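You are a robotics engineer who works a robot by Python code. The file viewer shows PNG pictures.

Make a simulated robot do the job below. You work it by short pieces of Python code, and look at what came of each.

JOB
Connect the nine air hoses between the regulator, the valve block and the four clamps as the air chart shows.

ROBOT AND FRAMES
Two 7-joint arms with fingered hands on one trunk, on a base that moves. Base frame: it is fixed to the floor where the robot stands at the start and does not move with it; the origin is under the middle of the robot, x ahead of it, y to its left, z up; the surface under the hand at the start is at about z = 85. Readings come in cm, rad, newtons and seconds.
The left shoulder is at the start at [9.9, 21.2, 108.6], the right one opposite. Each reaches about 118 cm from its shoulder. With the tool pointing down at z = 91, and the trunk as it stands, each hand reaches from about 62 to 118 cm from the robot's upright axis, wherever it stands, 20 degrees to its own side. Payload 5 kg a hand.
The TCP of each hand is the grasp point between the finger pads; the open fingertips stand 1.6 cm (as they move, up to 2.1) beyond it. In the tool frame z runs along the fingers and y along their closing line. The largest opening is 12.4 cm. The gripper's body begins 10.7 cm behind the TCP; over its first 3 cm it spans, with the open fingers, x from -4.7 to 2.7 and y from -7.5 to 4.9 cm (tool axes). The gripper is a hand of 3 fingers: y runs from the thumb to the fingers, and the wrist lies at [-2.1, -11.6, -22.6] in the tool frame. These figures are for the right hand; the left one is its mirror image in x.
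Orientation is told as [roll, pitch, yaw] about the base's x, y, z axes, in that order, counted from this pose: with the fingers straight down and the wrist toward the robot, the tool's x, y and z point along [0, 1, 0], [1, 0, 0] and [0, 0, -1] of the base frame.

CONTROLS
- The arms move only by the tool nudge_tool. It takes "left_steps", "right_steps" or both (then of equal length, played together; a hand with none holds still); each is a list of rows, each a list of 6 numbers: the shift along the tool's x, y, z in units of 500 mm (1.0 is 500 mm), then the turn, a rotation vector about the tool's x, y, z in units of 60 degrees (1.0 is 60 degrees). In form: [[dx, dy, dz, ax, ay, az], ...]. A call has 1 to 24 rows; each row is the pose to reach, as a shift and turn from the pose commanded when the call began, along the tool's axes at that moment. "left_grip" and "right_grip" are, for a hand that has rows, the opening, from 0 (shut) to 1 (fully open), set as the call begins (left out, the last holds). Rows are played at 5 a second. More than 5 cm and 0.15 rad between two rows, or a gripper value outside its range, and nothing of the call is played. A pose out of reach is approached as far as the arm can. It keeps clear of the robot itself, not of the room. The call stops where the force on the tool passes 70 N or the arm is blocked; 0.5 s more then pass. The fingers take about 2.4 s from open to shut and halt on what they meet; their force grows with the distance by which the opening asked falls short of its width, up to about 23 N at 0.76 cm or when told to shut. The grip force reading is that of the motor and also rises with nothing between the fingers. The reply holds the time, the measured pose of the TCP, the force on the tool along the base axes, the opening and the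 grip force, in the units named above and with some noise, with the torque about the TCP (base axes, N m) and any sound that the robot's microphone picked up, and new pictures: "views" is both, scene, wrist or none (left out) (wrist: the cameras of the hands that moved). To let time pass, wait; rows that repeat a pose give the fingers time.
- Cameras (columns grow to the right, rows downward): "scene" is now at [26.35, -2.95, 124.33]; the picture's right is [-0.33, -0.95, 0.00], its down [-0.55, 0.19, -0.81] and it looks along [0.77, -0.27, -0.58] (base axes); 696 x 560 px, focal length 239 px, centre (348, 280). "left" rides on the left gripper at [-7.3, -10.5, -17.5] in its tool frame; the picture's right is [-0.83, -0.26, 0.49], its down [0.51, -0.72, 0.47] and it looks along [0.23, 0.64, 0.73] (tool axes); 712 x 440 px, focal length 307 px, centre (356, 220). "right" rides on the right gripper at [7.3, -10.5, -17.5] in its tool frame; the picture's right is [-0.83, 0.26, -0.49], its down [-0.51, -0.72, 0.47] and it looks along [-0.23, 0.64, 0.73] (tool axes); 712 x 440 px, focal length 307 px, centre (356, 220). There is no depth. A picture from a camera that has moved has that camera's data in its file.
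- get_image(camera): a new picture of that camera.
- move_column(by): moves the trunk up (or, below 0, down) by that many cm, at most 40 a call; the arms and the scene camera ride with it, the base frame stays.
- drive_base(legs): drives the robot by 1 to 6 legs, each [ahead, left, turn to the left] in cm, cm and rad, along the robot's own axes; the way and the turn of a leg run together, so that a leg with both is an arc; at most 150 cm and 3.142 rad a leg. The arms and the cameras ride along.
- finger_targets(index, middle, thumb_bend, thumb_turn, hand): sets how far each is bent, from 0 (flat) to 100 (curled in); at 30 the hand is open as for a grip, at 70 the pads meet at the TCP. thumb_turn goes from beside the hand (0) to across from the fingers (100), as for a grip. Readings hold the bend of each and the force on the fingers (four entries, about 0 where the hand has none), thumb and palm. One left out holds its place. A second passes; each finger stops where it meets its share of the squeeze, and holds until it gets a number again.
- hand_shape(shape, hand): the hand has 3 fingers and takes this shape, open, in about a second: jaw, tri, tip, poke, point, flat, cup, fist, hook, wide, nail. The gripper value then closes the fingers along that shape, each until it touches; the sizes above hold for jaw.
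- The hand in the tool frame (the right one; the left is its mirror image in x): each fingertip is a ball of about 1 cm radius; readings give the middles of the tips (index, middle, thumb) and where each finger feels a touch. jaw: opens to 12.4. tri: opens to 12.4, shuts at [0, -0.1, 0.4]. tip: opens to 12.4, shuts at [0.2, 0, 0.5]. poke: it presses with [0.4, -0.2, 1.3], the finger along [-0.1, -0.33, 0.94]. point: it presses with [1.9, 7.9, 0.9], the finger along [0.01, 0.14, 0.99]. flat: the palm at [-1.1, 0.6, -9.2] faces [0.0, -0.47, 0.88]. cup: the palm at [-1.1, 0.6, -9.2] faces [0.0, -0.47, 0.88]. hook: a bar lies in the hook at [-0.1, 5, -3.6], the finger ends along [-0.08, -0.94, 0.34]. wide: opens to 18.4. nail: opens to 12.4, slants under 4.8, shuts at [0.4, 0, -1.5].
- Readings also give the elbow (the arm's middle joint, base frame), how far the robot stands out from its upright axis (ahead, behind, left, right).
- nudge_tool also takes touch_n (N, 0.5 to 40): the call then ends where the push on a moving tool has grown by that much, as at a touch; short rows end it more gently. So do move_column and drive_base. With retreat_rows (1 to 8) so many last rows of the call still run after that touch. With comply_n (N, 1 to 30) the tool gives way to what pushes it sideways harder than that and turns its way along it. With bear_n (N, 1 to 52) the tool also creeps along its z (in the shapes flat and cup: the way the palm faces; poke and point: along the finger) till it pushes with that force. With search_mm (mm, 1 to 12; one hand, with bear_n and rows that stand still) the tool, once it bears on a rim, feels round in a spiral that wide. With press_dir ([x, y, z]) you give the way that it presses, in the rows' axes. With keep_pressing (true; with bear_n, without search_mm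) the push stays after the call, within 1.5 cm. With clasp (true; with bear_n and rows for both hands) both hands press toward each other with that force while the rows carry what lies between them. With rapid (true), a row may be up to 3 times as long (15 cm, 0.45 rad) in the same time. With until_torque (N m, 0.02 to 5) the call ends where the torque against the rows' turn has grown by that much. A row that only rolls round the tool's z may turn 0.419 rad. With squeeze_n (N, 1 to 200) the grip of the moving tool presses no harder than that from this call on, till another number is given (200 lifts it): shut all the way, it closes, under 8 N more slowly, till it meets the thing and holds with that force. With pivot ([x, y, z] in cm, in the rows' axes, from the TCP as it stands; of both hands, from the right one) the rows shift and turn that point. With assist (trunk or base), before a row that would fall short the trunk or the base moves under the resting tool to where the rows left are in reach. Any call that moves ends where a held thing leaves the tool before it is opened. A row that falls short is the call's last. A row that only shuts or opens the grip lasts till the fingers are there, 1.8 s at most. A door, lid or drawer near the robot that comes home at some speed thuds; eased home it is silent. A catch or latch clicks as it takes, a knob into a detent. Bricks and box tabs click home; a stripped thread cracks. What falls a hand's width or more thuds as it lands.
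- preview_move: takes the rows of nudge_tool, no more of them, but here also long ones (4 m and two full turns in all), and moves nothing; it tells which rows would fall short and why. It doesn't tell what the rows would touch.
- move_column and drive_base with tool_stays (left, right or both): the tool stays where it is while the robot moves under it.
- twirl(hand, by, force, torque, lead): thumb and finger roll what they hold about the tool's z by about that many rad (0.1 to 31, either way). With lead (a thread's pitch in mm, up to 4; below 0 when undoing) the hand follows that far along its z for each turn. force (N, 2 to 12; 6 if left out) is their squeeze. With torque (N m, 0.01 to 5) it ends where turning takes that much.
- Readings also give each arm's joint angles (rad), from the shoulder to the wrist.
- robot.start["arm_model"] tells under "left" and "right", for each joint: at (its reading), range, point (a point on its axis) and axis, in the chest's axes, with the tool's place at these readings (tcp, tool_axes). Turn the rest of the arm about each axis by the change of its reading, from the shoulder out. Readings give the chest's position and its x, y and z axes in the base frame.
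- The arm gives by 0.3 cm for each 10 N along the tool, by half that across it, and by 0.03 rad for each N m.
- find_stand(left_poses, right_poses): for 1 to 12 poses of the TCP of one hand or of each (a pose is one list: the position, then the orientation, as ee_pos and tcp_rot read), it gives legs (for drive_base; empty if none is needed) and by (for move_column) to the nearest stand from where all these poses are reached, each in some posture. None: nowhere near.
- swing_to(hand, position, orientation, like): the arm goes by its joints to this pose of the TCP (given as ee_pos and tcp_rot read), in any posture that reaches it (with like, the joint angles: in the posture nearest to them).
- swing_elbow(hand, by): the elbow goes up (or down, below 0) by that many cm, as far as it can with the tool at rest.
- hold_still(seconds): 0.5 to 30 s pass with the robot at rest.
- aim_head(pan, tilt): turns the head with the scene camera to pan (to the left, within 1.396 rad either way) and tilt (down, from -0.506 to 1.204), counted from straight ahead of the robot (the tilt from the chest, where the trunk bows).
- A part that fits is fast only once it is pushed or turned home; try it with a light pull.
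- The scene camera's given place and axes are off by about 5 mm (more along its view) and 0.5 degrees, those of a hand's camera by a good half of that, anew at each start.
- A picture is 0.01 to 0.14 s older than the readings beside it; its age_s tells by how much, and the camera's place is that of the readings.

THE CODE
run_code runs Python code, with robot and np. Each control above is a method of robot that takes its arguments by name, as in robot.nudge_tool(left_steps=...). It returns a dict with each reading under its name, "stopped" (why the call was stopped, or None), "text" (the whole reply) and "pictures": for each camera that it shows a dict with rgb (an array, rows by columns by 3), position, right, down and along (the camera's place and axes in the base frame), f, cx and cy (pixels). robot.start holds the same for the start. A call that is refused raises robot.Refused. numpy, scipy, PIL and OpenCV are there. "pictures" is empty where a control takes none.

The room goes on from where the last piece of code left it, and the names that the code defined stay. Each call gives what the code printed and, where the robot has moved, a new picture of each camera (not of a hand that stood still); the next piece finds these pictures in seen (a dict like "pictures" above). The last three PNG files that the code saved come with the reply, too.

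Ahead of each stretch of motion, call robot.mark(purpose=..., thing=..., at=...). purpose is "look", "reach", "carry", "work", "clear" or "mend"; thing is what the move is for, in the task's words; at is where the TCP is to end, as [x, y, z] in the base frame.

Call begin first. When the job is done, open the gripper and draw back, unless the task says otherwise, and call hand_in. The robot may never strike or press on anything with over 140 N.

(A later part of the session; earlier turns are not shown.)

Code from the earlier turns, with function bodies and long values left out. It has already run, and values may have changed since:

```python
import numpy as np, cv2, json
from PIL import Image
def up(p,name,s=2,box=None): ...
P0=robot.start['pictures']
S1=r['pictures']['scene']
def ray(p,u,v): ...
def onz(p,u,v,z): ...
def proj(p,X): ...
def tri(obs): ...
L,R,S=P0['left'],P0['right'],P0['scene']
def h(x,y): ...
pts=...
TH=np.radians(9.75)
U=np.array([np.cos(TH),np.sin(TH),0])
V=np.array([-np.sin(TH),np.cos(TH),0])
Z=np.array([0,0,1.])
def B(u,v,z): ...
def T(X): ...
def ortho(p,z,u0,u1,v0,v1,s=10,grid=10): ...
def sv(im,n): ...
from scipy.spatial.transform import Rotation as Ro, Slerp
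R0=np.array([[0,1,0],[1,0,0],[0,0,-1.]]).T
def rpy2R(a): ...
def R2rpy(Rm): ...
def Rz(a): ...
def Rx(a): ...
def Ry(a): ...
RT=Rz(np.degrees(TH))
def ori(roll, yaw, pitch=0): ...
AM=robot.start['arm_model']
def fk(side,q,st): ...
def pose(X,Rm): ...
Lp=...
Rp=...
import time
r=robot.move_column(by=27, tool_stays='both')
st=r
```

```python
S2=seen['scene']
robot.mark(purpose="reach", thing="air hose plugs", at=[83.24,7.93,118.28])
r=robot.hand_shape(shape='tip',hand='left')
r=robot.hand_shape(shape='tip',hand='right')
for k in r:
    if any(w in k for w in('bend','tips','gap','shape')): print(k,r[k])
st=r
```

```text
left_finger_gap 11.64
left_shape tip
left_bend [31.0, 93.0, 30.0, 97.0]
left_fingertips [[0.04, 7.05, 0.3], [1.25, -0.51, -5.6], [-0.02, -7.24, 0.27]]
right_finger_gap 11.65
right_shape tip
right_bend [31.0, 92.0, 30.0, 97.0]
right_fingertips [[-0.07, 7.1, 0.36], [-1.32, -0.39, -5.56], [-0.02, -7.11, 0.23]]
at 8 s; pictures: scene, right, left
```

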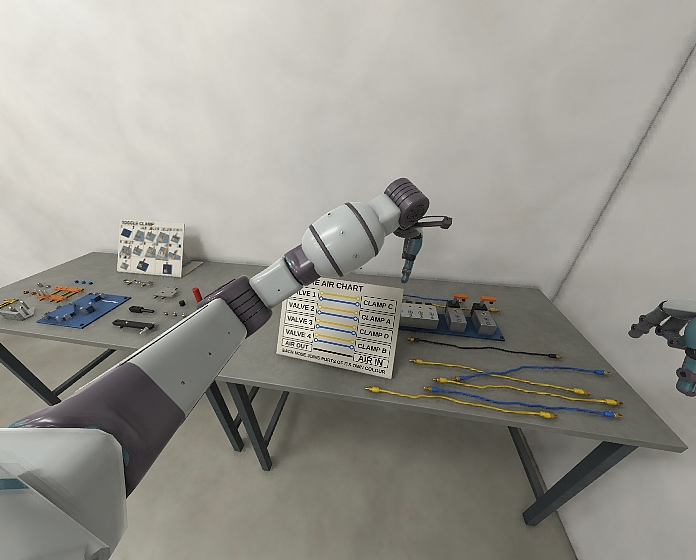

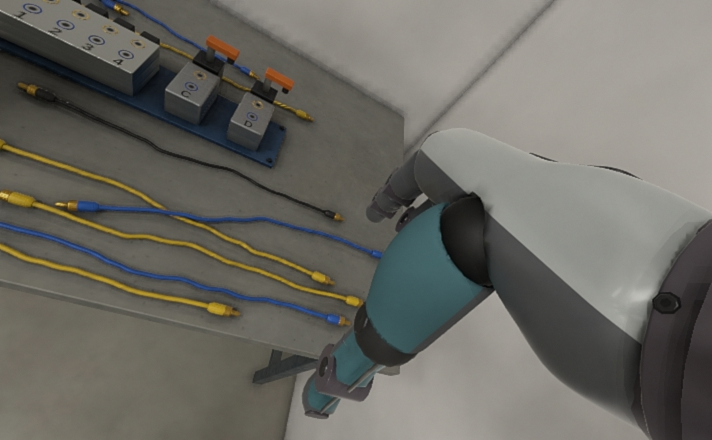

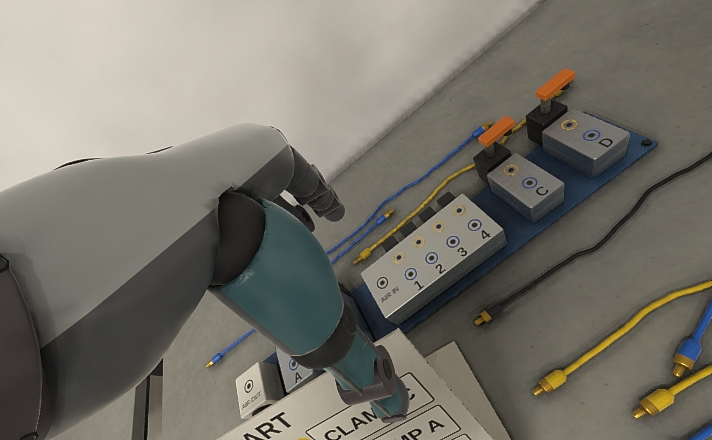

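```python
def rot_aa(a,t):
    K=np.array([[0,-a[2],a[1]],[a[2],0,-a[0]],[-a[1],a[0],0]]);return np.eye(3)+np.sin(t)*K+(1-np.cos(t))*K@K
MOD={s:dict(p=np.array(AM[s]['point']),a=np.array(AM[s]['axis'])/np.linalg.norm(AM[s]['axis'],axis=1)[:,None],at=np.array(AM[s]['at']),rg=np.array(AM[s]['range']),tcp=np.array(AM[s]['tcp']),ax=Ro.from_matrix(np.array(AM[s]['tool_axes']).T).as_matrix()) for s in AM}
def fk(side,q,st):
    m=MOD[side]; Rm=np.array(st['chest axes']).T; t=np.array(st['chest position'],float); pts=[];axs=[]
    for i in range(7):
        p=m['p'][i];a=m['a'][i]
        pts.append(Rm@p+t);axs.append(Rm@a)
        Ri=rot_aa(a,q[i]-m['at'][i]); t=Rm@(p-Ri@p)+t; Rm=Rm@Ri
    return Rm@m['tcp']+t, Rm@m['ax'], np.array(pts), np.array(axs)
def ik(side,X,Rm,q0,st,it=60):
    q=np.array(q0,float);rg=MOD[side]['rg']
    for i in range(it):
        p,Rc,J,A=fk(side,q,st)
        e=np.r_[(X-p)/30,Ro.from_matrix(Rm@Rc.T).as_rotvec()]
        if np.linalg.norm(e)<2e-3: return q,True
        Jm=np.r_[np.cross(A,p-J).T/30,A.T]
        dq=Jm.T@np.linalg.solve(Jm@Jm.T+1e-3*np.eye(6),e)
        q=np.clip(q+dq*min(1,.4/np.abs(dq).max()),rg[:,0],rg[:,1])
    return q,False
def stance(u,v,hd=9.75):
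    Q=Rz(hd); C=np.array([[0.9804,0,-0.1972],[0,1,0],[0.1972,0,0.9804]]).T
    return {'chest position':B(u,v,136.68),'chest axes':(Q@C).T}
# chart corners
S2=r['pictures'].get('scene',S2) if r['pictures'] else S2
for n,(a,b) in {'top1':(797,659),'top2':(434,879)}.items(): print(n,T(onz(L,*h(a,b),112)))
print('BL',T(onz(S1,*h(461,619),85)),'BR',T(onz(S1,*h(788,677),85)),T(onz(S2,277,353,85)),T(onz(S2,393,378,85)))
print('TR',T(tri([(S1,*h(824,406)),(L,*h(797,659)),(S,(600.5)/3-.5,150+113.5/3-.5),(S2,403.5,288)])[0]))
up(S2,'a.png',5,(250,250,520,400))
```

```text
top1 [ 81.63  -5.78 112.  ]
top2 [ 83.42  14.43 112.  ]
BL [70.37 38.67 85.  ] BR [67.53 -4.48 85.  ] [70.45 38.06 85.  ] [67.46 -4.86 85.  ]
TR [ 81.69  -5.44 112.01]
at 8 s; pictures: a.png
```

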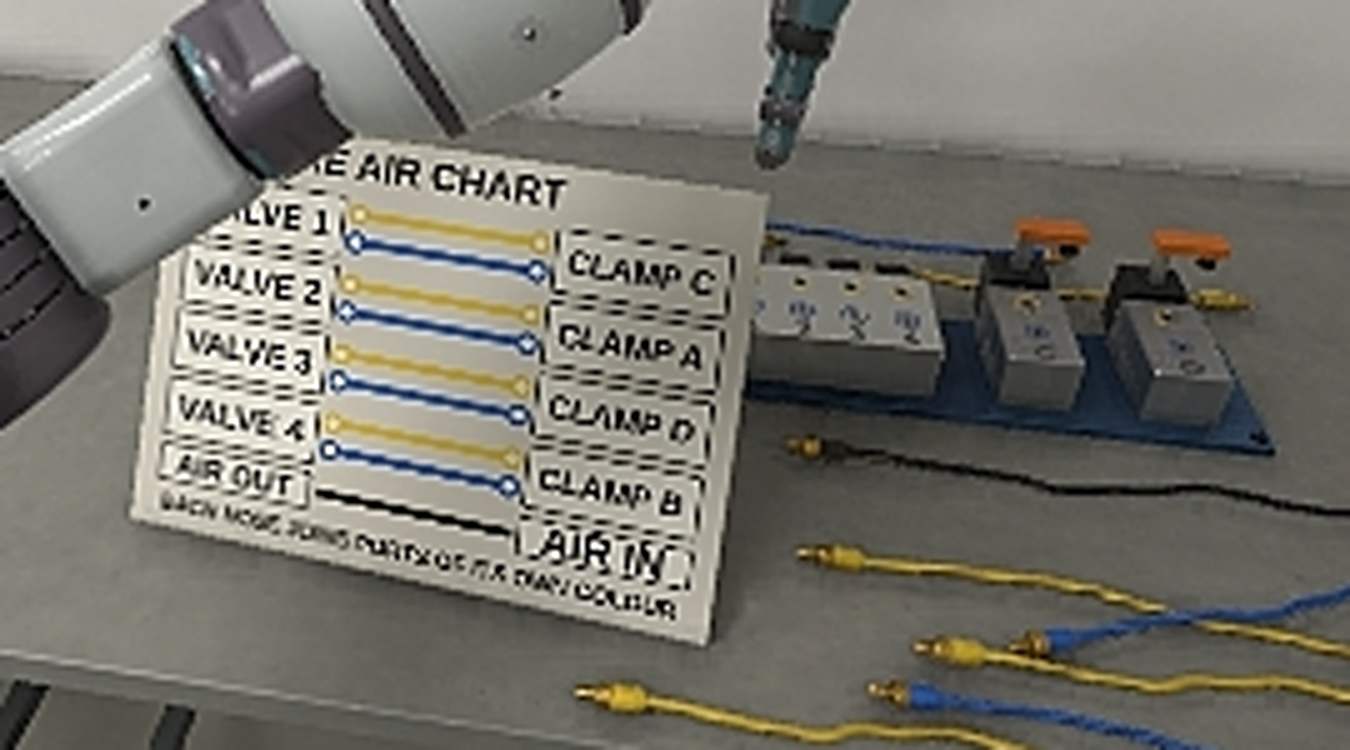

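```python
CH0=np.array([67.5,-4.6,85]);CHa=np.array([3.1,43,0.]);CHb=np.array([14.3,-1,27.])
def chart_d(Xt):
    d=Xt-CH0;a=np.clip(d@CHa/(CHa@CHa),0,1);b=np.clip(d@CHb/(CHb@CHb),0,1)
    return np.linalg.norm(d-a[:,None]*CHa-b[:,None]*CHb,axis=1)
def hand_sph(side):
    s=1 if side=='right' else -1
    H=[(0,1.9,.4,1),(0,3,-1.5,1.1),(0,4.2,-3.5,1.2),(.3,4.8,-6,1.4),(0,3.5,-9,2),(-2,3.5,-9,2),(-1.6,3.5,-5,1.3),(-1.3,-.4,-5.6,1),
       (0,-1.9,.4,1),(0,-3.2,-1.8,1.2),(0,-4.5,-4.5,1.5),(0,-4.8,-8,2.2),(-1,-4,-12,3.7),(-1,1,-12,3.7),(-2.1,-6,-15.5,3.7),(-2.1,-8.3,-18.2,3.7),(-2.1,-11.6,-22.6,4.5),(7.3,-10.5,-17.5,2.6),(3,-9.5,-17.8,1)]
    H=np.array(H,float);H[:,0]*=s;return H
def arm_sph(side,q,st):
    p,Rm,J,A=fk(side,q,st);H=hand_sph(side)
    C=[p+H[:,:3]@Rm.T];Rr=[H[:,3]]
    ts=np.linspace(0,1,11);C.append(J[3]+ts[:,None]*(J[5]-J[3]));Rr.append(np.array([5.5,4.5,4,4.5,5,6,6.5,6,4.5,3.5,4.5]))
    ts=np.linspace(.2,.9,6);C.append(J[1]+ts[:,None]*(J[3]-J[1]));Rr.append(np.full(6,5.5))
    return np.vstack(C),np.concatenate(Rr)
def clear(side,q,st):
    C,Rr=arm_sph(side,q,st);Ct=T(C);d=chart_d(Ct)-Rr
    return d[:19].min(),d[19:].min(),(Ct[:,1]-Rr).min()+92
rng=np.random.default_rng(0)
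def sols(side,X,Rm,st,n=25):
    rg=MOD[side]['rg'];out=[]
    for i in range(n):
        q0=rng.uniform(rg[:,0],rg[:,1])*.8;q0[3]=1.5;q0[1]=rng.uniform(0,2);q0[0]=rng.uniform(-.5,1.5)
        q,ok=ik(side,X,Rm,q0,st)
        if ok: out.append(q)
    return out
def report(side,name,X,Rm,st):
    ss=sols(side,X,Rm,st)
    if not ss: print(name,'none');return
    sc=[]
    for q in ss:
        rg=MOD[side]['rg'];mg=np.minimum(q-rg[:,0],rg[:,1]-q).min();c=clear(side,q,st)
        sc.append((min(c[1],8)+min(c[2],10)+10*min(mg,.5),c,mg,q))
    sc.sort(key=lambda x:-x[0]);b=sc[0]
    print(name,len(ss),'clr',np.round(b[1],1),'mg %.2f'%b[2],'q',b[3],'elb',T(fk(side,b[3],st)[2][3]))
for sp in[(33,-12)]:
    s_=stance(*sp);print(sp)
    for nm,X,o in[('Y3',B(62.3,1,86),ori(60,0)),('B1',B(71,-27,86),ori(55,-20)),('K',B(86,-13,86),ori(50,0)),('B3',B(112.3,41.5,86),ori(0,0)),('Y4',B(109.3,-1,86),ori(0,0)),
       ('y1',B(100.2,-7,94),ori(-45,90)),('y3',B(100.2,-15.5,94),ori(-45,60)),('yB0',B(100.2,7.2,94),ori(-35,0)),('yB-15',B(100.2,7.2,94),ori(-35,-15)),('yB135',B(100.2,7.2,94),ori(-30,135)),('bB-30',B(96.4,7.2,94),ori(-35,-30)),('bA-40',B(96.4,18.2,94),ori(-35,-40)),('bA135',B(96.4,18.2,94),ori(-30,135)),('OUT',B(98.3,27,96),ori(-40,-45))]:
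        report('left',nm,X,o,s_)
    for nm,X,o in[('Y3',B(62.8,-48,86),ori(-50,0)),('B1',B(82,-74,86),ori(-50,0)),('B2',B(66,-66,86),ori(-50,0)),('Y4',B(111.5,-50,86),ori(0,0)),('B3',B(113.8,-8,86),ori(0,0)),('D',B(100,-41,94),ori(45,-60)),('y2',B(100,-11,94),ori(45,-45)),('IN',B(98,-2,94),ori(45,-10))]:
        report('right',nm,X,o,s_)
```

```text
(33, -12)
Y3 14 clr [ 0.7 20.4 70. ] mg 0.32 q [-0.34 -0.05 -0.66  2.2  -1.49 -1.46  0.07] elb [12.76  4.79 93.98]
B1 10 clr [20.4 23.4 48.2] mg 0.26 q [ 0.17 -0.15 -1.13  1.79 -1.22 -1.73  0.1 ] elb [34.96 -0.98 89.39]
K 14 clr [14.1  9.7 58.3] mg 0.27 q [ 0.33 -0.13 -0.75  1.75 -1.06 -1.74  0.15] elb [43.59  0.47 89.9 ]
B3 17 clr [ 12.8   1.3 103.3] mg 1.20 q [ 1.02  0.98 -0.98  1.23  1.08 -0.75  0.24] elb [ 57.58  47.3  117.94]
Y4 22 clr [11.2 -0.6 81.1] mg 0.37 q [ 1.51  0.63 -1.8   1.61 -2.49  0.96 -1.77] elb [ 74.05  34.68 125.19]
y1 12 clr [ 8.2  6.5 68.9] mg 0.00 q [ 0.28 -0.4  -0.28  1.83 -1.17 -1.39  1.91] elb [ 41.98 -10.44  93.07]
y3 18 clr [ 6.9  6.7 68.4] mg 0.05 q [ 0.22 -0.35 -0.32  1.93  2.35  1.15 -1.65] elb [39.13 -8.29 91.79]
yB0 20 clr [ 0.4 -1.2 98. ] mg 0.46 q [ 1.69  1.06 -2.02  1.87 -2.4   0.29 -1.54] elb [ 61.07  49.25 132.55]
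yB-15 17 clr [ 4.3  3.9 97.5] mg 0.00 q [-0.95  2.57  0.22  1.74  1.46  0.42  1.18] elb [ 73.38  34.58 149.73]
yB135 19 clr [10.9  4.4 77.2] mg 0.00 q [ 1.61  0.43 -1.85  1.54  1.26 -2.01 -2.6 ] elb [ 79.14  26.03 128.15]
bB-30 12 clr [ 3.4  3.6 79.5] mg 0.00 q [ 1.85 -0.4   2.25  1.71  2.08  1.64  1.39] elb [ 80.12  -6.95 137.85]
bA-40 17 clr [ 4.1  5.3 91.8] mg 0.26 q [ 1.87 -0.14  2.29  1.5   1.78  1.65  1.27] elb [ 82.71   5.27 138.79]
bA135 15 clr [ 6.8  3.9 88.2] mg 0.19 q [ 1.79  0.6  -2.13  1.72 -1.81  1.82  0.56] elb [ 76.29  33.52 135.4 ]
OUT 18 clr [  7.6   5.7 103.6] mg 0.68 q [ 1.51  1.05 -1.72  1.19 -0.55  1.16  2.32] elb [ 60.69  48.99 128.92]
Y3 15 clr [27.7 30.8 24.1] mg 0.06 q [-0.32  0.69 -0.44  2.46  2.4   1.61 -2.75] elb [ 18.9 -62.4 101.8]
B1 16 clr [48.4 45.4 16.7] mg 0.50 q [ 0.    0.26  0.4   2.02 -0.22 -1.03 -0.49] elb [ 29.19 -46.67  90.61]
B2 17 clr [42.8 44.7 24.7] mg 0.18 q [-0.47  0.38  0.28  2.34 -0.38 -1.06 -0.06] elb [ 10.22 -51.73  99.61]
Y4 16 clr [40.  39.1 34.8] mg 0.73 q [ 0.64  0.33  0.02  1.47  0.34 -1.27 -0.06] elb [ 57.36 -48.58  96.76]
B3 12 clr [16.7 11.  49.8] mg 0.53 q [ 0.89  0.12 -0.74  1.35  0.13 -1.3   0.7 ] elb [ 67.53 -36.71 101.24]
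D 15 clr [28.1 28.8 41.8] mg 0.43 q [ 0.22  0.07  0.1   2.09 -0.13 -1.16  1.24] elb [ 39.54 -36.91  88.67]
y2 11 clr [ 3.9  5.2 42.3] mg 0.50 q [ 0.47  0.28 -0.67  2.01 -0.26 -1.32  1.8 ] elb [ 50.18 -44.15  92.13]
IN 12 clr [ 2.3  7.6 32.7] mg 0.58 q [ 0.76  0.51 -0.97  1.93  0.28 -0.95  1.61] elb [ 59.8  -53.79 100.79]
at 8 s; pictures: none, as the robot has not moved
```

```python
def nullsweep(side,X,Rm,q,st,step=.12,n=60):
    out=[q];rg=MOD[side]['rg']
    for sg in(1,-1):
        qq=q.copy();prev=None
        for i in range(n):
            p,Rc,J,A=fk(side,qq,st);Jm=np.r_[np.cross(A,p-J).T/30,A.T]
            nv=np.linalg.svd(Jm)[2][-1]
            if prev is None: nv=nv*sg*np.sign(nv[2])
            elif nv@prev<0: nv=-nv
            prev=nv;q2=qq+step*nv
            if (q2<rg[:,0]).any() or (q2>rg[:,1]).any(): break
            qq,ok=ik(side,X,Rm,q2,st,10)
            if not ok: break
            out.append(qq) if sg==1 else out.insert(0,qq)
    return out
def branches(side,X,Rm,st,n=14):
    br=[]
    for q in sols(side,X,Rm,st,n):
        if any(np.abs(np.array(b)-q).max(1).min()<.15 for b in br): continue
        br.append(nullsweep(side,X,Rm,q,st))
    return br
def margin(side,q):
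    rg=MOD[side]['rg'];return np.minimum(q-rg[:,0],rg[:,1]-q).min()
def report(side,name,X,Rm,st):
    for b in branches(side,X,Rm,st):
        sc=[(min(clear(side,q,st)[1],8)+20*min(margin(side,q),.3),q) for q in b]
        q=max(sc,key=lambda x:x[0])[1]
        if margin(side,q)>.05: print('  ',name,len(b),'clr',np.round(clear(side,q,st),1),'mg %.2f'%margin(side,q),'q',q,'elb',T(fk(side,q,st)[2][3]).round())
t0=time.time()
for sp in[(33,-12)]:
    s_=stance(*sp);print(sp)
    for nm,X,o in[('B3',B(112.3,41.5,86),ori(0,0)),('B4',B(116,13.5,86),ori(0,0)),('Y4',B(109.3,-1,86),ori(0,0)),('lay',B(81,-13,86),ori(0,0))]:
        report('left',nm,X,o,s_)
    for nm,X,o in[('Y3L',B(62.3,1,86),ori(58,0)),('B2L',B(65.5,-18,86),ori(58,0)),('Y3R',B(62.8,-48,86),ori(-50,0)),('yB',B(100.2,7.2,94),ori(-32,100)),('bA',B(96.4,18.2,94),ori(-32,120)),('OUT',B(98,27,96),ori(-32,110)),('y1',B(100.2,-7,94),ori(-35,90))]:
        report('right',nm,X,o,s_)
print(time.time()-t0)
```

```text
(33, -12)
   B3 20 clr [ 12.8   3.7 103.2] mg 0.32 q [ 1.76  0.96 -2.24  1.23 -1.67  0.32 -2.65] elb [ 65.  47. 134.]
   B3 62 clr [12.8  4.6 96.1] mg 0.35 q [ 1.75 -0.01  2.22  1.23 -0.98 -0.85 -1.68] elb [ 83.  12. 133.]
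   B3 18 clr [12.8  4.7 96.2] mg 0.34 q [ 1.76 -0.01  2.23  1.23  2.16  0.85  1.46] elb [ 83.  12. 133.]
   B3 7 clr [ 12.8  -5.  100. ] mg 0.15 q [ 0.71  0.46  0.14  1.23 -2.64  1.2   2.86] elb [ 59.  31. 101.]
   B4 28 clr [16.8  4.6 95.6] mg 0.33 q [ 1.78  0.65 -2.23  1.4  -2.24  0.56 -1.82] elb [ 75.  36. 135.]
   B4 41 clr [16.8  5.  95.6] mg 0.28 q [ 1.81  0.63 -2.29  1.4   0.9  -0.54  1.36] elb [ 75.  35. 136.]
   Y4 38 clr [11.2  3.3 81.1] mg 0.33 q [ 1.8   0.52 -2.23  1.61  0.72 -0.78  1.66] elb [ 78.  30. 135.]
   Y4 23 clr [11.2  3.9 81.1] mg 0.27 q [ 1.83  0.49 -2.29  1.61 -2.42  0.75 -1.43] elb [ 78.  29. 137.]
   lay 38 clr [ 2.1  6.3 69.1] mg 0.32 q [ 0.09 -0.07 -0.46  2.19 -0.36 -1.51  0.32] elb [33.  4. 89.]
   Y3L 23 clr [ 1.1 20.3 30.3] mg 0.24 q [ 1.21  0.56 -2.28  2.27  2.43  1.15 -0.22] elb [ 69. -56. 112.]
   Y3L 44 clr [ 1.1 20.3 54.7] mg 0.24 q [-0.5  -0.12 -0.29  2.27  0.64 -0.83  0.14] elb [  7. -26.  98.]
   Y3L 9 clr [ 1.1 20.3 50.5] mg 0.24 q [-0.43  0.09 -0.42  2.27 -2.62  0.7  -2.71] elb [ 10. -36.  96.]
   B2L 25 clr [12.1 33.2 11.4] mg 0.22 q [ 0.15  1.13 -1.01  2.29  2.5   0.31 -0.7 ] elb [ 36. -75. 113.]
   B2L 50 clr [12.  33.2 49.2] mg 0.22 q [-0.41 -0.12  0.2   2.29  1.06 -1.17 -0.03] elb [ 11. -28.  95.]
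   B2L 17 clr [12.  33.2 18.4] mg 0.22 q [-0.28  0.85 -0.44  2.29 -2.57  0.3  -2.1 ] elb [ 23. -68. 106.]
   Y3R 30 clr [27.7 30.8 42.7] mg 0.06 q [-0.48 -0.34  0.13  2.46 -0.71 -0.82 -0.48] elb [  9. -18.  99.]
   Y3R 6 clr [27.7 30.8 42.7] mg 0.06 q [-0.48 -0.34  0.13  2.46  2.43  0.82  2.66] elb [  9. -18.  99.]
   yB 51 clr [ 5.1  6.2 46.4] mg 0.32 q [ 1.91  0.2  -2.24  1.67  0.63 -0.22  0.39] elb [ 82. -40. 141.]
   yB 26 clr [ 5.1  6.2 39.2] mg 0.30 q [ 1.48  0.37 -1.67  1.67 -2.13  0.6   2.7 ] elb [ 79. -47. 123.]
   yB 7 clr [ 5.1  6.2 53.3] mg 0.08 q [ 2.07  0.05 -2.48  1.67  2.71  0.18 -1.47] elb [ 82. -33. 148.]
   yB 8 clr [ 5.1  6.2 47.1] mg 0.27 q [ 1.93  0.19 -2.27  1.67 -2.59  0.2  -2.64] elb [ 82. -39. 142.]
   bA 37 clr [ 5.9  6.7 53.7] mg 0.33 q [ 1.9   0.02 -2.23  1.5   2.45 -0.13 -1.54] elb [ 83. -31. 140.]
   bA 54 clr [ 6.   6.7 53.7] mg 0.33 q [ 1.89  0.02 -2.23  1.5  -0.71  0.14  1.61] elb [ 83. -31. 140.]
   bA 8 clr [ 5.9  6.7 54.4] mg 0.20 q [ 1.98 -0.06 -2.37  1.5  -2.64 -0.12 -2.62] elb [ 82. -28. 144.]
   OUT 61 clr [ 3.3  5.7 54.6] mg 0.34 q [ 1.74 -0.06 -1.98  1.36 -1.74  0.35  2.62] elb [ 82. -27. 133.]
   OUT 39 clr [ 3.3  5.7 54.7] mg 0.33 q [ 1.76 -0.07 -2.01  1.36  1.42 -0.33 -0.51] elb [ 82. -27. 134.]
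   y1 45 clr [10.2 10.5 33.7] mg 0.31 q [ 1.9   0.48 -2.25  1.87  0.3  -0.36  0.62] elb [ 79. -53. 140.]
   y1 6 clr [10.1 10.4 31.1] mg 0.18 q [ 1.8   0.55 -2.11  1.87 -2.65  0.41 -2.82] elb [ 77. -55. 136.]
   y1 26 clr [10.1 10.4 28.1] mg 0.33 q [ 1.19  0.63 -1.35  1.87 -2.34  0.77  2.68] elb [ 70. -58. 115.]
4.002352714538574
at 8 s; pictures: none, as the robot has not moved
```

```python
ST=stance(30,-6)
def follow(side,q,poses,st):
    out=[]
    for X,Rm in poses:
        q,ok=ik(side,X,Rm,q,st); out.append((q,ok))
    return out
def lin(X0,Ra,X1,Rb,n):
    sl=Slerp([0,1],Ro.from_matrix([Ra,Rb]))
    return [(X0+(X1-X0)*t,sl(t).as_matrix()) for t in np.arange(1,n+1)/n]
def show(side,q,st,tag=''):
    print(tag,'q',q,'clr',np.round(clear(side,q,st),1),'mg %.2f'%margin(side,q),'elb',T(fk(side,q,st)[2][3]).round())
for side,Xg,Xh,q0 in[('left',B(112.3,41.5,86),B(97,41,120),[1.75,.9,-2.2,1.3,1.4,-.4,.6]),('right',B(113.8,-8,86),B(100,-8,118),[1.7,.3,-2.1,1.4,.6,-.8,1.5])]:
    q,ok=ik(side,Xg,ori(0,0),q0,ST);show(side,q,ST,'grasp %s'%ok)
    o=follow(side,q,lin(Xg,ori(0,0),Xh,ori(0,0),8),ST)
    for qq,ok in o[1::2]: show(side,qq,ST,str(ok))
    print('sweep at hover')
    for qq in nullsweep(side,Xh,ori(0,0),o[-1][0],ST)[::4]: show(side,qq,ST)
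```

```text
grasp True q [ 1.74  0.88 -2.2   1.23  1.33 -0.37  0.67] clr [ 12.8   4.4 108.7] mg 0.37 elb [ 65.  50. 133.]
True q [ 1.91  1.02 -2.21  1.46  1.24 -0.5   0.73] clr [  9.9   8.7 109.5] mg 0.36 elb [ 59.  54. 138.]
True q [ 2.07  1.15 -2.2   1.64  1.25 -0.65  0.7 ] clr [ 10.1  12.4 110.1] mg 0.36 elb [ 54.  58. 141.]
True q [ 2.22  1.25 -2.18  1.77  1.29 -0.82  0.65] clr [ 11.2  18.7 110.6] mg 0.39 elb [ 49.  60. 142.]
True q [ 2.36  1.33 -2.12  1.86  1.36 -1.    0.6 ] clr [ 12.2  26.6 110.8] mg 0.44 elb [ 45.  61. 143.]
sweep at hover
 q [ 2.65  1.26 -2.48  1.86  1.42 -0.89  0.62] clr [ 12.2  26.6 110.7] mg 0.08 elb [ 45.  60. 147.]
 q [ 2.36  1.33 -2.12  1.86  1.36 -1.    0.6 ] clr [ 12.2  26.6 110.8] mg 0.44 elb [ 45.  61. 143.]
 q [ 2.06  1.36 -1.77  1.86  1.32 -1.08  0.58] clr [ 12.2  26.6 110.9] mg 0.65 elb [ 45.  61. 139.]
 q [ 1.75  1.36 -1.41  1.86  1.28 -1.14  0.56] clr [ 12.2  26.6 110.9] mg 0.65 elb [ 45.  61. 137.]
 q [ 1.44  1.34 -1.05  1.86  1.24 -1.22  0.53] clr [ 12.2  26.  110.8] mg 0.65 elb [ 46.  61. 133.]
 q [ 1.15  1.27 -0.69  1.86  1.18 -1.31  0.49] clr [ 12.2  24.7 110.7] mg 0.65 elb [ 47.  60. 129.]
 q [ 0.93  1.13 -0.35  1.86  1.08 -1.47  0.42] clr [ 12.2  22.6 110.2] mg 0.54 elb [ 49.  58. 123.]
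 q [ 0.83  0.91 -0.08  1.86  0.91 -1.68  0.28] clr [ 12.2  18.5 109.2] mg 0.33 elb [ 52.  53. 114.]
 q [ 0.84  0.65  0.12  1.86  0.69 -1.87  0.09] clr [ 12.2  14.1 107.6] mg 0.13 elb [ 57.  45. 108.]
grasp True q [ 1.69  0.33 -2.08  1.31  0.87 -0.8   1.46] clr [16.7 13.1 46.8] mg 0.49 elb [ 78. -40. 131.]
True q [ 1.81  0.41 -2.06  1.52  0.9  -0.91  1.5 ] clr [13.6 13.6 43.2] mg 0.50 elb [ 77. -43. 136.]
True q [ 1.93  0.47 -2.03  1.68  0.96 -1.01  1.5 ] clr [13.5 14.5 40.4] mg 0.53 elb [ 76. -46. 142.]
True q [ 2.04  0.52 -2.    1.81  1.05 -1.09  1.49] clr [15.8 18.8 38.3] mg 0.57 elb [ 74. -48. 146.]
True q [ 2.15  0.56 -1.95  1.91  1.16 -1.18  1.47] clr [15.9 25.2 36.7] mg 0.60 elb [ 72. -50. 151.]
sweep at hover
 q [ 2.57  0.26 -2.51  1.91  1.38 -0.68  1.66] clr [15.9 25.2 49. ] mg 0.06 elb [ 67. -38. 168.]
 q [ 2.38  0.45 -2.24  1.91  1.27 -0.94  1.57] clr [15.9 25.2 41.3] mg 0.32 elb [ 70. -45. 160.]
 q [ 2.15  0.56 -1.95  1.91  1.16 -1.18  1.47] clr [15.9 25.2 36.7] mg 0.60 elb [ 72. -50. 151.]
 q [ 1.9   0.61 -1.64  1.91  1.04 -1.38  1.36] clr [15.9 25.2 34.9] mg 0.60 elb [ 73. -52. 141.]
 q [ 1.65  0.59 -1.33  1.91  0.91 -1.57  1.24] clr [15.9 25.  35.6] mg 0.44 elb [ 73. -51. 132.]
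 q [ 1.41  0.51 -1.03  1.91  0.75 -1.74  1.08] clr [15.9 22.2 38.7] mg 0.26 elb [ 73. -48. 123.]
 q [ 1.22  0.37 -0.77  1.91  0.55 -1.89  0.88] clr [15.9 18.6 44.4] mg 0.12 elb [ 72. -42. 115.]
 q [ 1.07  0.19 -0.55  1.91  0.3  -1.99  0.64] clr [15.9 14.6 52.2] mg 0.02 elb [ 70. -34. 108.]
at 8 s; pictures: none, as the robot has not moved
```

```python
s0=robot.start
for side in('left','right'):
    q=np.array(s0[side+'_joint angles']);X,Rm,_,_=fk(side,q,s0)
    for t in np.linspace(0,1,21)[1:]:
        a=.631*(1-t)+.1985*t
        s_={'chest position':np.array(s0['chest position'])*(1-t)+t*np.array(st['chest position']),'chest axes':Ry(np.degrees(a)).T}
        q,ok=ik(side,X,Rm,q,s_)
    print(side,q,np.array(st[side+'_joint angles']))
def trackJ(side,q,poses,st,elb=None):
    rg=MOD[side]['rg'];out=[]
    for X,Rm in poses:
        q,ok=ik(side,X,Rm,q,st)
        for k in range(3):
            p,Rc,J,A=fk(side,q,st);nv=np.linalg.svd(np.r_[np.cross(A,p-J).T/30,A.T])[2][-1]
            g=-np.clip(.45-(rg[:,1]-q),0,9)+np.clip(.45-(q-rg[:,0]),0,9)
            q,ok=ik(side,X,Rm,q+nv*(nv@g)*.5,st)
        out.append((q,ok))
    return out
cyc=[('B3',B(113.8,-8,86),ori(0,0)),('up',B(110,-20,106),ori(0,0)),('lay',B(83,-58,87),ori(0,0)),('up',B(80,-55,100),ori(-20,0)),('pickA',B(63,-48,86),ori(-50,0)),('up',B(75,-40,105),ori(0,-20)),('y4',B(100,-20,94),ori(40,-60)),('up',B(85,-20,108),ori(45,-30)),('pickB',B(62.3,1,86),ori(58,0)),('up',B(75,-18,108),ori(20,50)),('up2',B(98,-8,108),ori(-32,100)),('yB',B(100.2,7.2,94),ori(-32,100)),('up2',B(98,-8,112),ori(-32,100)),('up',B(80,-45,108),ori(-40,40)),('pickA',B(70,-69,86),ori(-50,0))]
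for q0 in([1.69,.33,-2.08,1.31,.87,-.8,1.46],[1.69,.33,-2.08,1.31,-2.27,.8,-1.68]):
    q=np.array(q0);print()
    for a,b in zip(cyc[:-1],cyc[1:]):
        o=trackJ('right',q,lin(a[1],a[2],b[1],b[2],12),ST);q=o[-1][0]
        show('right',q,ST,'%-6s%d'%(b[0],sum(not k for _,k in o)))
```

```text
left [ 1.4   0.44 -0.9   1.55  0.7  -1.6   0.77] [ 1.4   0.45 -0.9   1.55  0.7  -1.6   0.78]
right [-0.31  2.08  0.27  1.93 -1.72  0.63 -2.33] [-0.32  2.08  0.28  1.93 -1.73  0.64 -2.33]

up    0 q [ 2.    0.65 -2.07  1.67  1.06 -0.91  1.29] clr [19.6 24.2 32.9] mg 0.50 elb [ 71. -54. 144.]
lay   0 q [ 1.71  1.52 -2.13  1.94  0.68 -0.51  0.99] clr [43.1 50.8 11.7] mg 0.44 elb [ 38. -75. 134.]
up    0 q [ 1.83  1.58 -2.01  2.28  0.57 -1.09  0.91] clr [35.9 42.3 11.5] mg 0.23 elb [ 35. -75. 135.]
pickA 0 q [ 1.21  1.2  -2.12  2.41 -0.18 -1.89  1.28] clr [27.6 30.7 15.9] mg 0.10 elb [ 48. -71. 124.]
up    9 q [ 1.58  1.49 -1.65  2.51  0.68 -1.37  1.53] clr [27.2 36.  11.9] mg 0.00 elb [ 39. -75. 135.]
y4    0 q [ 1.23  0.78 -1.53  2.    0.17 -1.5   2.64] clr [ 8.   8.  28.2] mg 0.36 elb [ 63. -58. 118.]
up    0 q [ 1.29  1.2  -1.47  2.48  0.26 -1.1   2.36] clr [12.7 25.7 16. ] mg 0.04 elb [ 51. -70. 127.]
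pickB 0 q [ 0.74  0.89 -1.69  2.28 -0.67 -0.72  2.57] clr [ 1.1 20.3 24.5] mg 0.23 elb [ 49. -62. 108.]
up    0 q [ 2.13  1.14 -2.19  2.3   1.7  -0.55  0.23] clr [ 8.9 28.3 17.1] mg 0.21 elb [ 54. -69. 142.]
up2   0 q [ 1.97  0.75 -2.01  1.92  1.62 -0.42 -0.82] clr [ 9.  19.4 29.1] mg 0.56 elb [ 69. -57. 142.]
yB    0 q [ 1.73  0.41 -1.99  1.66  1.17 -0.34 -0.41] clr [ 5.1  6.1 43.3] mg 0.58 elb [ 77. -43. 133.]
up2   0 q [ 2.03  0.76 -1.99  1.93  1.7  -0.46 -0.84] clr [11.3 22.3 28.8] mg 0.57 elb [ 68. -58. 144.]
up    0 q [ 2.    1.6  -2.09  2.5   0.45 -0.97  0.34] clr [30.7 39.6 11.4] mg 0.01 elb [ 34. -75. 135.]
pickA 0 q [ 1.41  1.54 -2.13  2.14 -0.17 -1.27  1.14] clr [44.7 46.2 11.6] mg 0.37 elb [ 35. -75. 133.]

up    0 q [ 2.    0.65 -2.07  1.67 -2.08  0.91 -1.85] clr [19.6 24.2 32.9] mg 0.50 elb [ 71. -54. 144.]
lay   0 q [ 1.71  1.52 -2.13  1.94 -2.46  0.51 -2.15] clr [43.1 50.8 11.7] mg 0.40 elb [ 38. -75. 134.]
up    0 q [ 1.83  1.58 -2.    2.28 -2.57  1.09 -2.23] clr [35.9 42.3 11.5] mg 0.23 elb [ 35. -75. 135.]
pickA 9 q [ 1.67  0.95 -2.57  2.42 -2.86  1.91 -1.5 ] clr [24.7 27.6 21.6] mg 0.00 elb [ 61. -65. 130.]
up    12 q [ 1.94  1.48 -2.03  2.51 -2.46  1.34 -1.58] clr [27.2 36.  12. ] mg 0.00 elb [ 40. -75. 136.]
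y4    0 q [ 1.74  0.67 -2.16  2.   -2.78  1.39 -0.09] clr [ 8.   8.1 31.9] mg 0.08 elb [ 71. -55. 133.]
up    8 q [ 0.99  1.17 -1.13  2.48 -2.85  1.14 -0.92] clr [12.7 25.7 16.6] mg 0.01 elb [ 48. -70. 122.]
pickB 2 q [-0.35  0.25 -0.35  2.28 -2.51  0.68 -2.62] clr [ 1.1 20.3 48.9] mg 0.23 elb [ 10. -38.  95.]
up    0 q [ 0.73  0.98 -0.55  2.3  -1.7   1.26 -2.91] clr [ 8.9 28.3 20.8] mg 0.09 elb [ 49. -66. 113.]
up2   11 q [ 1.83  0.76 -1.79  1.89 -1.57  0.56 -3.  ] clr [10.4 20.3 28.8] mg 0.00 elb [ 69. -58. 138.]
yB    3 q [ 1.95  0.27 -2.32  1.66 -2.56  0.1  -2.71] clr [ 5.1  6.1 49.2] mg 0.24 elb [ 78. -37. 142.]
up2   2 q [ 2.44  0.46 -2.57  1.93 -2.73 -0.13 -2.43] clr [11.5 22.4 39.7] mg 0.00 elb [ 68. -47. 161.]
up    2 q [ 2.03  1.6  -2.13  2.5  -2.69  0.97 -2.8 ] clr [30.7 39.6 11.4] mg 0.01 elb [ 34. -75. 135.]
pickA 11 q [ 1.59  1.55 -2.29  2.2  -2.86  1.31 -2.02] clr [41.7 44.8 11.6] mg 0.00 elb [ 35. -75. 133.]
at 8 s; pictures: none, as the robot has not moved
```

```python
for sp in[(25,-4),(22,-2)]:
    ST=stance(*sp);print(sp)
    for nm,Xg,q0 in[('B3',B(112.3,41.5,86),[1.75,.9,-2.3,1.3,1.4,-.4,.6]),('B4',B(116,13.5,86),[1.81,.63,-2.29,1.4,.9,-.54,1.36]),('Y4',B(109.3,-1,86),[1.8,.52,-2.23,1.61,.72,-.78,1.66])]:
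        q,ok=ik('left',Xg,ori(0,0),q0,ST);show('left',q,ST,nm+' %s'%ok)
    q=np.array([1.69,.33,-2.08,1.31,.87,-.8,1.46])
    for a,b in zip(cyc[:-1],cyc[1:]):
        o=follow('right',q,lin(a[1],a[2],b[1],b[2],12),ST);q=o[-1][0]
        show('right',q,ST,'%-6s%d'%(b[0],sum(not k for _,k in o)))
    for nm,X,o,q0 in[('bA',B(96.4,18.2,94),ori(-32,120),[1.89,.02,-2.23,1.5,1.2,-.14,-.4]),('OUT',B(98,27,96),ori(-32,120),[1.76,-.07,-2.01,1.36,1.42,-.33,-.51])]:
        q,ok=ik('right',X,o,q0,ST);show('right',q,ST,nm+' %s'%ok)
```

```text
(25, -4)
B3 True q [ 1.72  0.76 -2.21  1.06  1.55 -0.36  0.5 ] clr [ 12.8   3.5 109.8] mg 0.36 elb [ 64.  48. 132.]
B4 True q [ 1.76  0.39 -2.29  1.1   1.18 -0.5   1.18] clr [16.8  3.6 95.6] mg 0.28 elb [ 72.  33. 134.]
Y4 True q [ 1.76  0.3  -2.21  1.3   0.93 -0.72  1.52] clr [11.2  1.7 81.1] mg 0.36 elb [ 74.  29. 134.]
up    0 q [ 1.98  0.61 -2.06  1.51  1.15 -0.85  1.15] clr [19.6 24.2 36.3] mg 0.50 elb [ 67. -50. 143.]
lay   0 q [ 1.9   1.41 -2.33  1.81  0.79 -0.44  0.94] clr [43.1 50.8 14.5] mg 0.24 elb [ 37. -72. 135.]
up    0 q [ 2.07  1.5  -2.23  2.15  0.63 -1.03  0.88] clr [35.9 42.3 13.8] mg 0.34 elb [ 34. -73. 136.]
pickA 0 q [ 1.6   1.1  -2.47  2.34 -0.01 -1.79  1.41] clr [27.6 30.6 19.6] mg 0.10 elb [ 50. -67. 130.]
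up    0 q [ 2.01  1.44 -2.07  2.41  0.73 -1.27  1.51] clr [27.1 35.9 14.4] mg 0.10 elb [ 37. -72. 137.]
y4    0 q [ 1.56  0.74 -1.89  1.89  0.31 -1.34  2.83] clr [ 8.   8.  31.4] mg 0.17 elb [ 63. -55. 127.]
up    0 q [ 1.76  1.17 -1.95  2.36  0.28 -0.95  2.5 ] clr [12.7 25.7 18.5] mg 0.15 elb [ 49. -68. 135.]
pickB 0 q [ 1.12  0.86 -2.02  2.23 -0.72 -0.76  2.86] clr [ 1.1 20.3 27.1] mg 0.14 elb [ 53. -59. 115.]
up    4 q [ 2.41  0.96 -2.56  2.17 -0.96  0.37  2.96] clr [ 8.9 28.3 23.2] mg 0.01 elb [ 52. -63. 151.]
up2   0 q [ 2.02  0.71 -2.09  1.78 -1.18  0.38  2.  ] clr [ 9.  19.4 32.7] mg 0.48 elb [ 65. -54. 144.]
yB    0 q [ 1.9   0.3  -2.26  1.53 -1.3   0.11  2.24] clr [ 5.1  6.1 49.7] mg 0.31 elb [ 73. -37. 140.]
up2   0 q [ 2.07  0.72 -2.06  1.79 -1.15  0.43  2.  ] clr [11.2 22.3 32.2] mg 0.50 elb [ 64. -54. 146.]
up    4 q [ 0.1   1.16  0.04  2.38 -2.54  1.14  3.  ] clr [30.7 39.6 17.4] mg 0.00 elb [ 29. -69. 117.]
pickA 8 q [ 1.02 -0.4   1.65  2.05 -2.86  0.98  0.87] clr [45.7 11.2 20.2] mg 0.00 elb [ 60. -10. 105.]
bA True q [ 2.04 -0.05 -2.57  1.38  0.78  0.37  0.29] clr [ 5.9  6.7 62.2] mg 0.00 elb [ 74. -21. 146.]
OUT True q [ 1.6   0.08 -1.77  1.2   1.96 -0.57 -1.44] clr [ 5.9  3.5 61. ] mg 0.48 elb [ 74. -25. 128.]
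(22, -2)
B3 True q [ 1.68  0.68 -2.16  0.94  1.64 -0.39  0.41] clr [ 12.8   2.9 111.3] mg 0.40 elb [ 63.  47. 131.]
B4 True q [ 1.73  0.31 -2.28  0.95  1.34 -0.49  1.04] clr [16.8  2.6 95.6] mg 0.28 elb [ 70.  31. 132.]
Y4 True q [ 1.74  0.23 -2.21  1.16  1.02 -0.69  1.43] clr [11.2  0.9 81.1] mg 0.36 elb [ 71.  27. 133.]
up    0 q [ 1.96  0.6  -2.06  1.41  1.22 -0.81  1.05] clr [19.6 24.2 39.1] mg 0.50 elb [ 65. -47. 143.]
lay   0 q [ 1.89  1.36 -2.32  1.71  0.92 -0.4   0.84] clr [43.1 50.8 17.1] mg 0.25 elb [ 37. -69. 135.]
up    0 q [ 2.07  1.46 -2.22  2.06  0.67 -0.98  0.85] clr [35.9 42.3 16.1] mg 0.34 elb [ 32. -70. 137.]
pickA 0 q [ 1.64  1.13 -2.45  2.29  0.01 -1.71  1.37] clr [27.6 30.6 20.9] mg 0.11 elb [ 46. -66. 131.]
up    0 q [ 2.02  1.42 -2.07  2.33  0.77 -1.22  1.45] clr [27.1 35.9 16.5] mg 0.18 elb [ 34. -70. 137.]
y4    0 q [ 1.57  0.75 -1.89  1.81  0.33 -1.27  2.79] clr [ 8.   8.  33.2] mg 0.21 elb [ 60. -53. 128.]
up    0 q [ 1.78  1.18 -1.94  2.28  0.32 -0.87  2.45] clr [12.7 25.7 20.3] mg 0.23 elb [ 45. -66. 135.]
pickB 0 q [ 1.11  0.91 -1.94  2.2  -0.71 -0.66  2.87] clr [ 1.1 20.3 27.5] mg 0.14 elb [ 48. -59. 116.]
up    3 q [ 2.37  0.98 -2.51  2.09 -0.88  0.44  2.84] clr [ 8.9 28.3 24.7] mg 0.06 elb [ 49. -62. 150.]
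up2   0 q [ 1.98  0.72 -2.03  1.69 -1.07  0.44  1.85] clr [ 9.  19.4 34.4] mg 0.53 elb [ 62. -52. 143.]
yB    0 q [ 1.81  0.36 -2.13  1.45 -1.15  0.22  1.98] clr [ 5.1  6.1 49.3] mg 0.44 elb [ 70. -37. 136.]
up2   0 q [ 2.03  0.72 -2.02  1.7  -1.05  0.49  1.87] clr [11.2 22.3 34.1] mg 0.55 elb [ 61. -52. 144.]
up    4 q [ 0.18  1.21 -0.04  2.29 -2.5   1.07  3.  ] clr [30.7 39.6 18.5] mg 0.00 elb [ 27. -68. 119.]
pickA 7 q [-0.15  0.61  0.29  2.01 -2.86  1.07  3.  ] clr [40.6 45.7 30.9] mg 0.00 elb [ 14. -51.  99.]
bA True q [ 2.01 -0.03 -2.57  1.31  0.65  0.43  0.39] clr [ 5.9  6.3 64. ] mg 0.00 elb [ 71. -20. 145.]
OUT True q [ 1.58  0.09 -1.72  1.12  2.   -0.63 -1.54] clr [ 5.9  2.5 62.6] mg 0.49 elb [ 71. -24. 127.]
at 8 s; pictures: none, as the robot has not moved
```

```python
SU,SV=29,-5
ST=stance(SU,SV)
def rel(X,Rm):
    Q=Rz(9.75).T; Q0=Rz(np.degrees(.003))
    return Q0@Q@(X-B(SU,SV,0))+np.array([.21,.02,0]),Q0@Q@Rm
tg={}
for side,Xh,q0 in[('left',B(96,38,121),[2.36,1.3,-2.15,1.86,1.36,-1.,.6]),('right',B(98,-24,122),[2.2,.8,-2.05,1.95,1.2,-1.15,1.2])]:
    X,Rm=rel(Xh,ori(0,0));q,ok=ik(side,X,Rm,q0,st);tg[side]=(X,Rm,q);print(side,X,ok,q)
    qa=np.array(st[side+'_joint angles'])
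    for t in np.linspace(0,1,9):
        qq=qa+(q-qa)*t;p=fk(side,qq,st);print('  ',p[0],np.round(clear(side,qq,st),1),p[2][3])
```

```text
left [ 67.08  43.22 121.  ] True [ 2.38  1.29 -2.13  1.91  1.34 -1.02  0.7 ]
   [ 83.13   7.97 118.56] [ 5.2 22.7 77.8] [ 44.13  39.47 122.46]
   [ 83.16  11.2  121.47] [ 8.  25.8 80.4] [ 43.48  43.74 127.75]
   [ 82.66  15.34 123.46] [ 9.9 28.8 84.1] [ 41.73  47.85 132.68]
   [ 81.58  20.25 124.69] [11.1 31.3 88.6] [ 38.99  51.76 137.03]
   [ 79.85  25.64 125.25] [11.8 32.8 93.8] [ 35.38  55.41 140.59]
   [ 77.43  31.11 125.15] [11.9 33.5 99.4] [ 31.1   58.75 143.19]
   [ 74.37  36.18 124.4 ] [ 11.4  34.  105.1] [ 26.35  61.72 144.7 ]
   [ 70.84  40.36 122.99] [ 11.   34.2 110.5] [ 21.38  64.25 145.02]
   [ 67.08  43.22 121.  ] [ 11.5  34.1 115.2] [ 16.48  66.31 144.14]
right [ 69.27 -18.77 122.  ] True [ 2.26  0.89 -2.    1.99  1.23 -1.12  1.2 ]
   [ 66.19 -43.99 116.61] [52.7 62.1 22.1] [ 16.85 -62.41 155.64]
   [ 65.83 -43.75 122.95] [53.8 71.  20.1] [  8.7  -65.88 152.13]
   [ 68.09 -46.29 130.49] [57.7 74.6 18.7] [  4.22 -68.09 145.68]
   [ 71.13 -50.86 133.81] [61.2 72.7 16.6] [  4.24 -68.96 138.54]
   [ 75.03 -51.59 131.04] [55.4 66.5 17.5] [  8.44 -68.52 133.05]
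   [ 78.65 -44.79 125.82] [47.1 58.2 18. ] [ 15.4  -66.85 131.07]
   [ 79.16 -33.14 122.12] [38.  50.5 19.4] [ 23.02 -64.11 133.57]
   [ 75.44 -22.94 120.95] [31.1 45.9 22. ] [ 29.03 -60.5  140.39]
   [ 69.27 -18.77 122.  ] [29.6 45.4 25.8] [ 31.5  -56.19 150.38]
at 8 s; pictures: none, as the robot has not moved
```

```python
def fl(a): return [float(x) for x in a]
def brief(r,sides=('left','right')):
    global st
    st=r
    if r.get('stopped'): print('STOPPED:',r['stopped'])
    known=set(robot.start.keys())
    ex=[l for l in r['text'].split('\n') if l.split(':')[0] not in known]
    if ex: print('EXTRA',ex)
    for s in sides:
        q=np.array(r[s+'_joint angles'])
        print(s[0],'t=%.1f'%r['time'],'tcp',T(r[s+'_ee_pos']),'F',np.round(T(np.array(r[s+'_wrist_force'])),1),'gap',r[s+'_finger_gap'],'grip',r[s+'_grip_force'],'q',q,'clr',np.round(clear(s,q,r),1))
for side in('left','right'):
    X,Rm,q=tg[side]
    robot.mark(purpose="reach", thing="blue hose behind the board", at=fl(X))
    r=robot.swing_to(hand=side,position=fl(X),orientation=fl(R2rpy(Rm)),like=fl(q)); brief(r,[side])
```

```text
l t=12.2 tcp [ 73.37  31.24 121.02] F [-0.1  0.4  1.6] gap 11.64 grip 0.0 q [ 2.26  1.3  -2.    1.91  1.32 -1.05  0.68] clr [ 11.5  34.1 115.2]
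r t=21.2 tcp [ 65.06 -30.21 122.06] F [-0.5  0.5  0.4] gap 11.65 grip 0.1 q [ 2.22  0.9  -1.94  1.99  1.22 -1.15  1.18] clr [29.6 45.3 25.4]
at 21 s; pictures: scene, right, left
```

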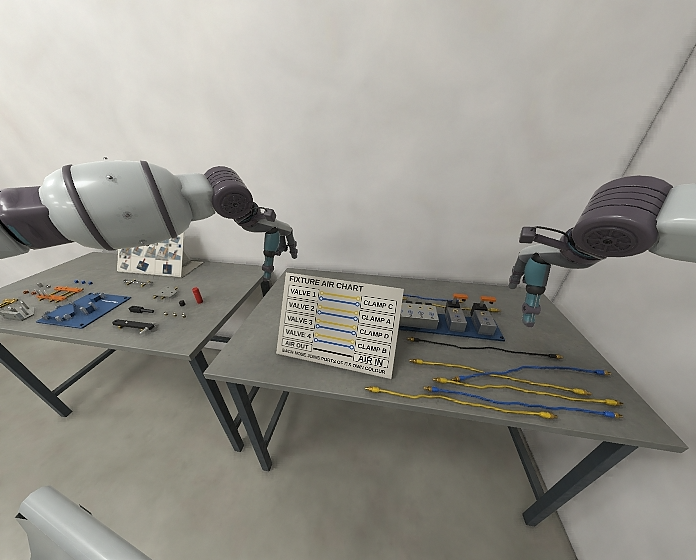

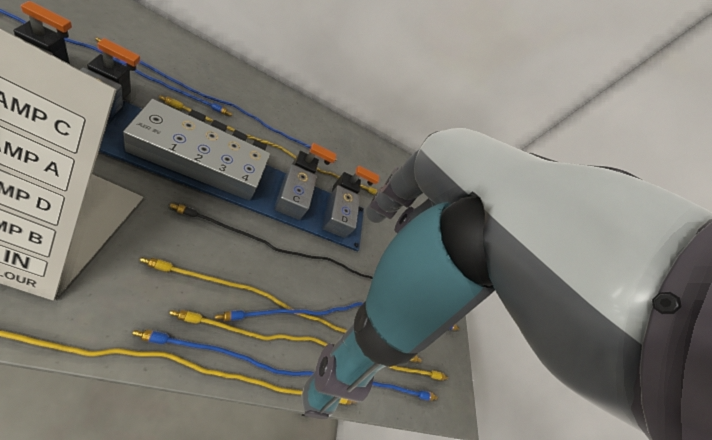

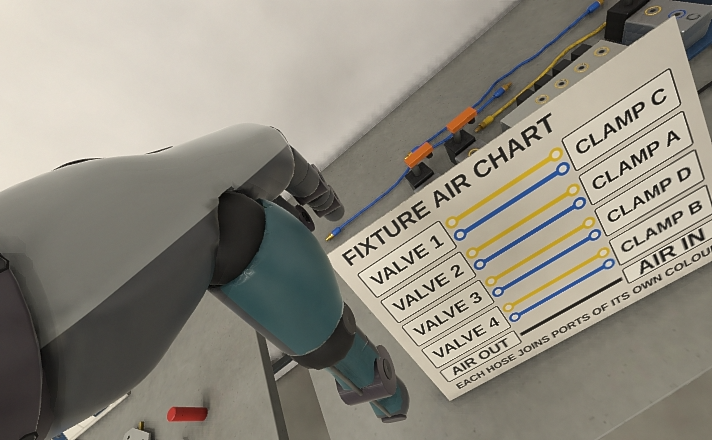

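```python
PICS=[P0['left'],P0['right']];P0['left']['side']='left';P0['right']['side']='right'
def keep(ps):
    for k in('left','right'):
        if k in ps and not any(ps[k] is p for p in PICS): ps[k]['side']=k;PICS.append(ps[k]);print('pic',len(PICS)-1,k)
keep(seen); S3=seen['scene']
robot.mark(purpose="reach", thing="blue hose behind the board", at=fl(B(96,38,121)))
r=robot.drive_base(legs=[[29.1,-2.5,0.167]]);brief(r);print(r['robot x, y, heading'],r['stands out'])
r=robot.aim_head(pan=-0.25,tilt=0.6)
def snap(*cams):
    out={}
    for c in cams:
        g=robot.get_image(camera=c);out[c]=g['pictures'][c]
    keep(out);return [out[c] for c in cams]
pl,pr=snap('left','right')
up(pl,'a.png',2);up(pr,'b.png',2)
```

```text
pic 2 left
pic 3 right
l t=24.2 tcp [ 95.82  38.07 121.02] F [-0.8  0.   0.2] gap 11.64 grip 0.0 q [ 2.29  1.3  -2.01  1.91  1.32 -1.06  0.68] clr [ 11.4  27.1 111.7]
r t=24.2 tcp [ 97.93 -24.   122.04] F [-0.4 -0.1 -0.4] gap 11.65 grip 0.1 q [ 2.22  0.9  -1.94  1.99  1.22 -1.15  1.18] clr [24.1 34.2 24.8]
[29.18, -0.17, 0.169] [77.6, 26.0, 75.0, 65.4]
pic 4 left
pic 5 right
at 26 s; pictures: scene, right, left, a.png, b.png
```

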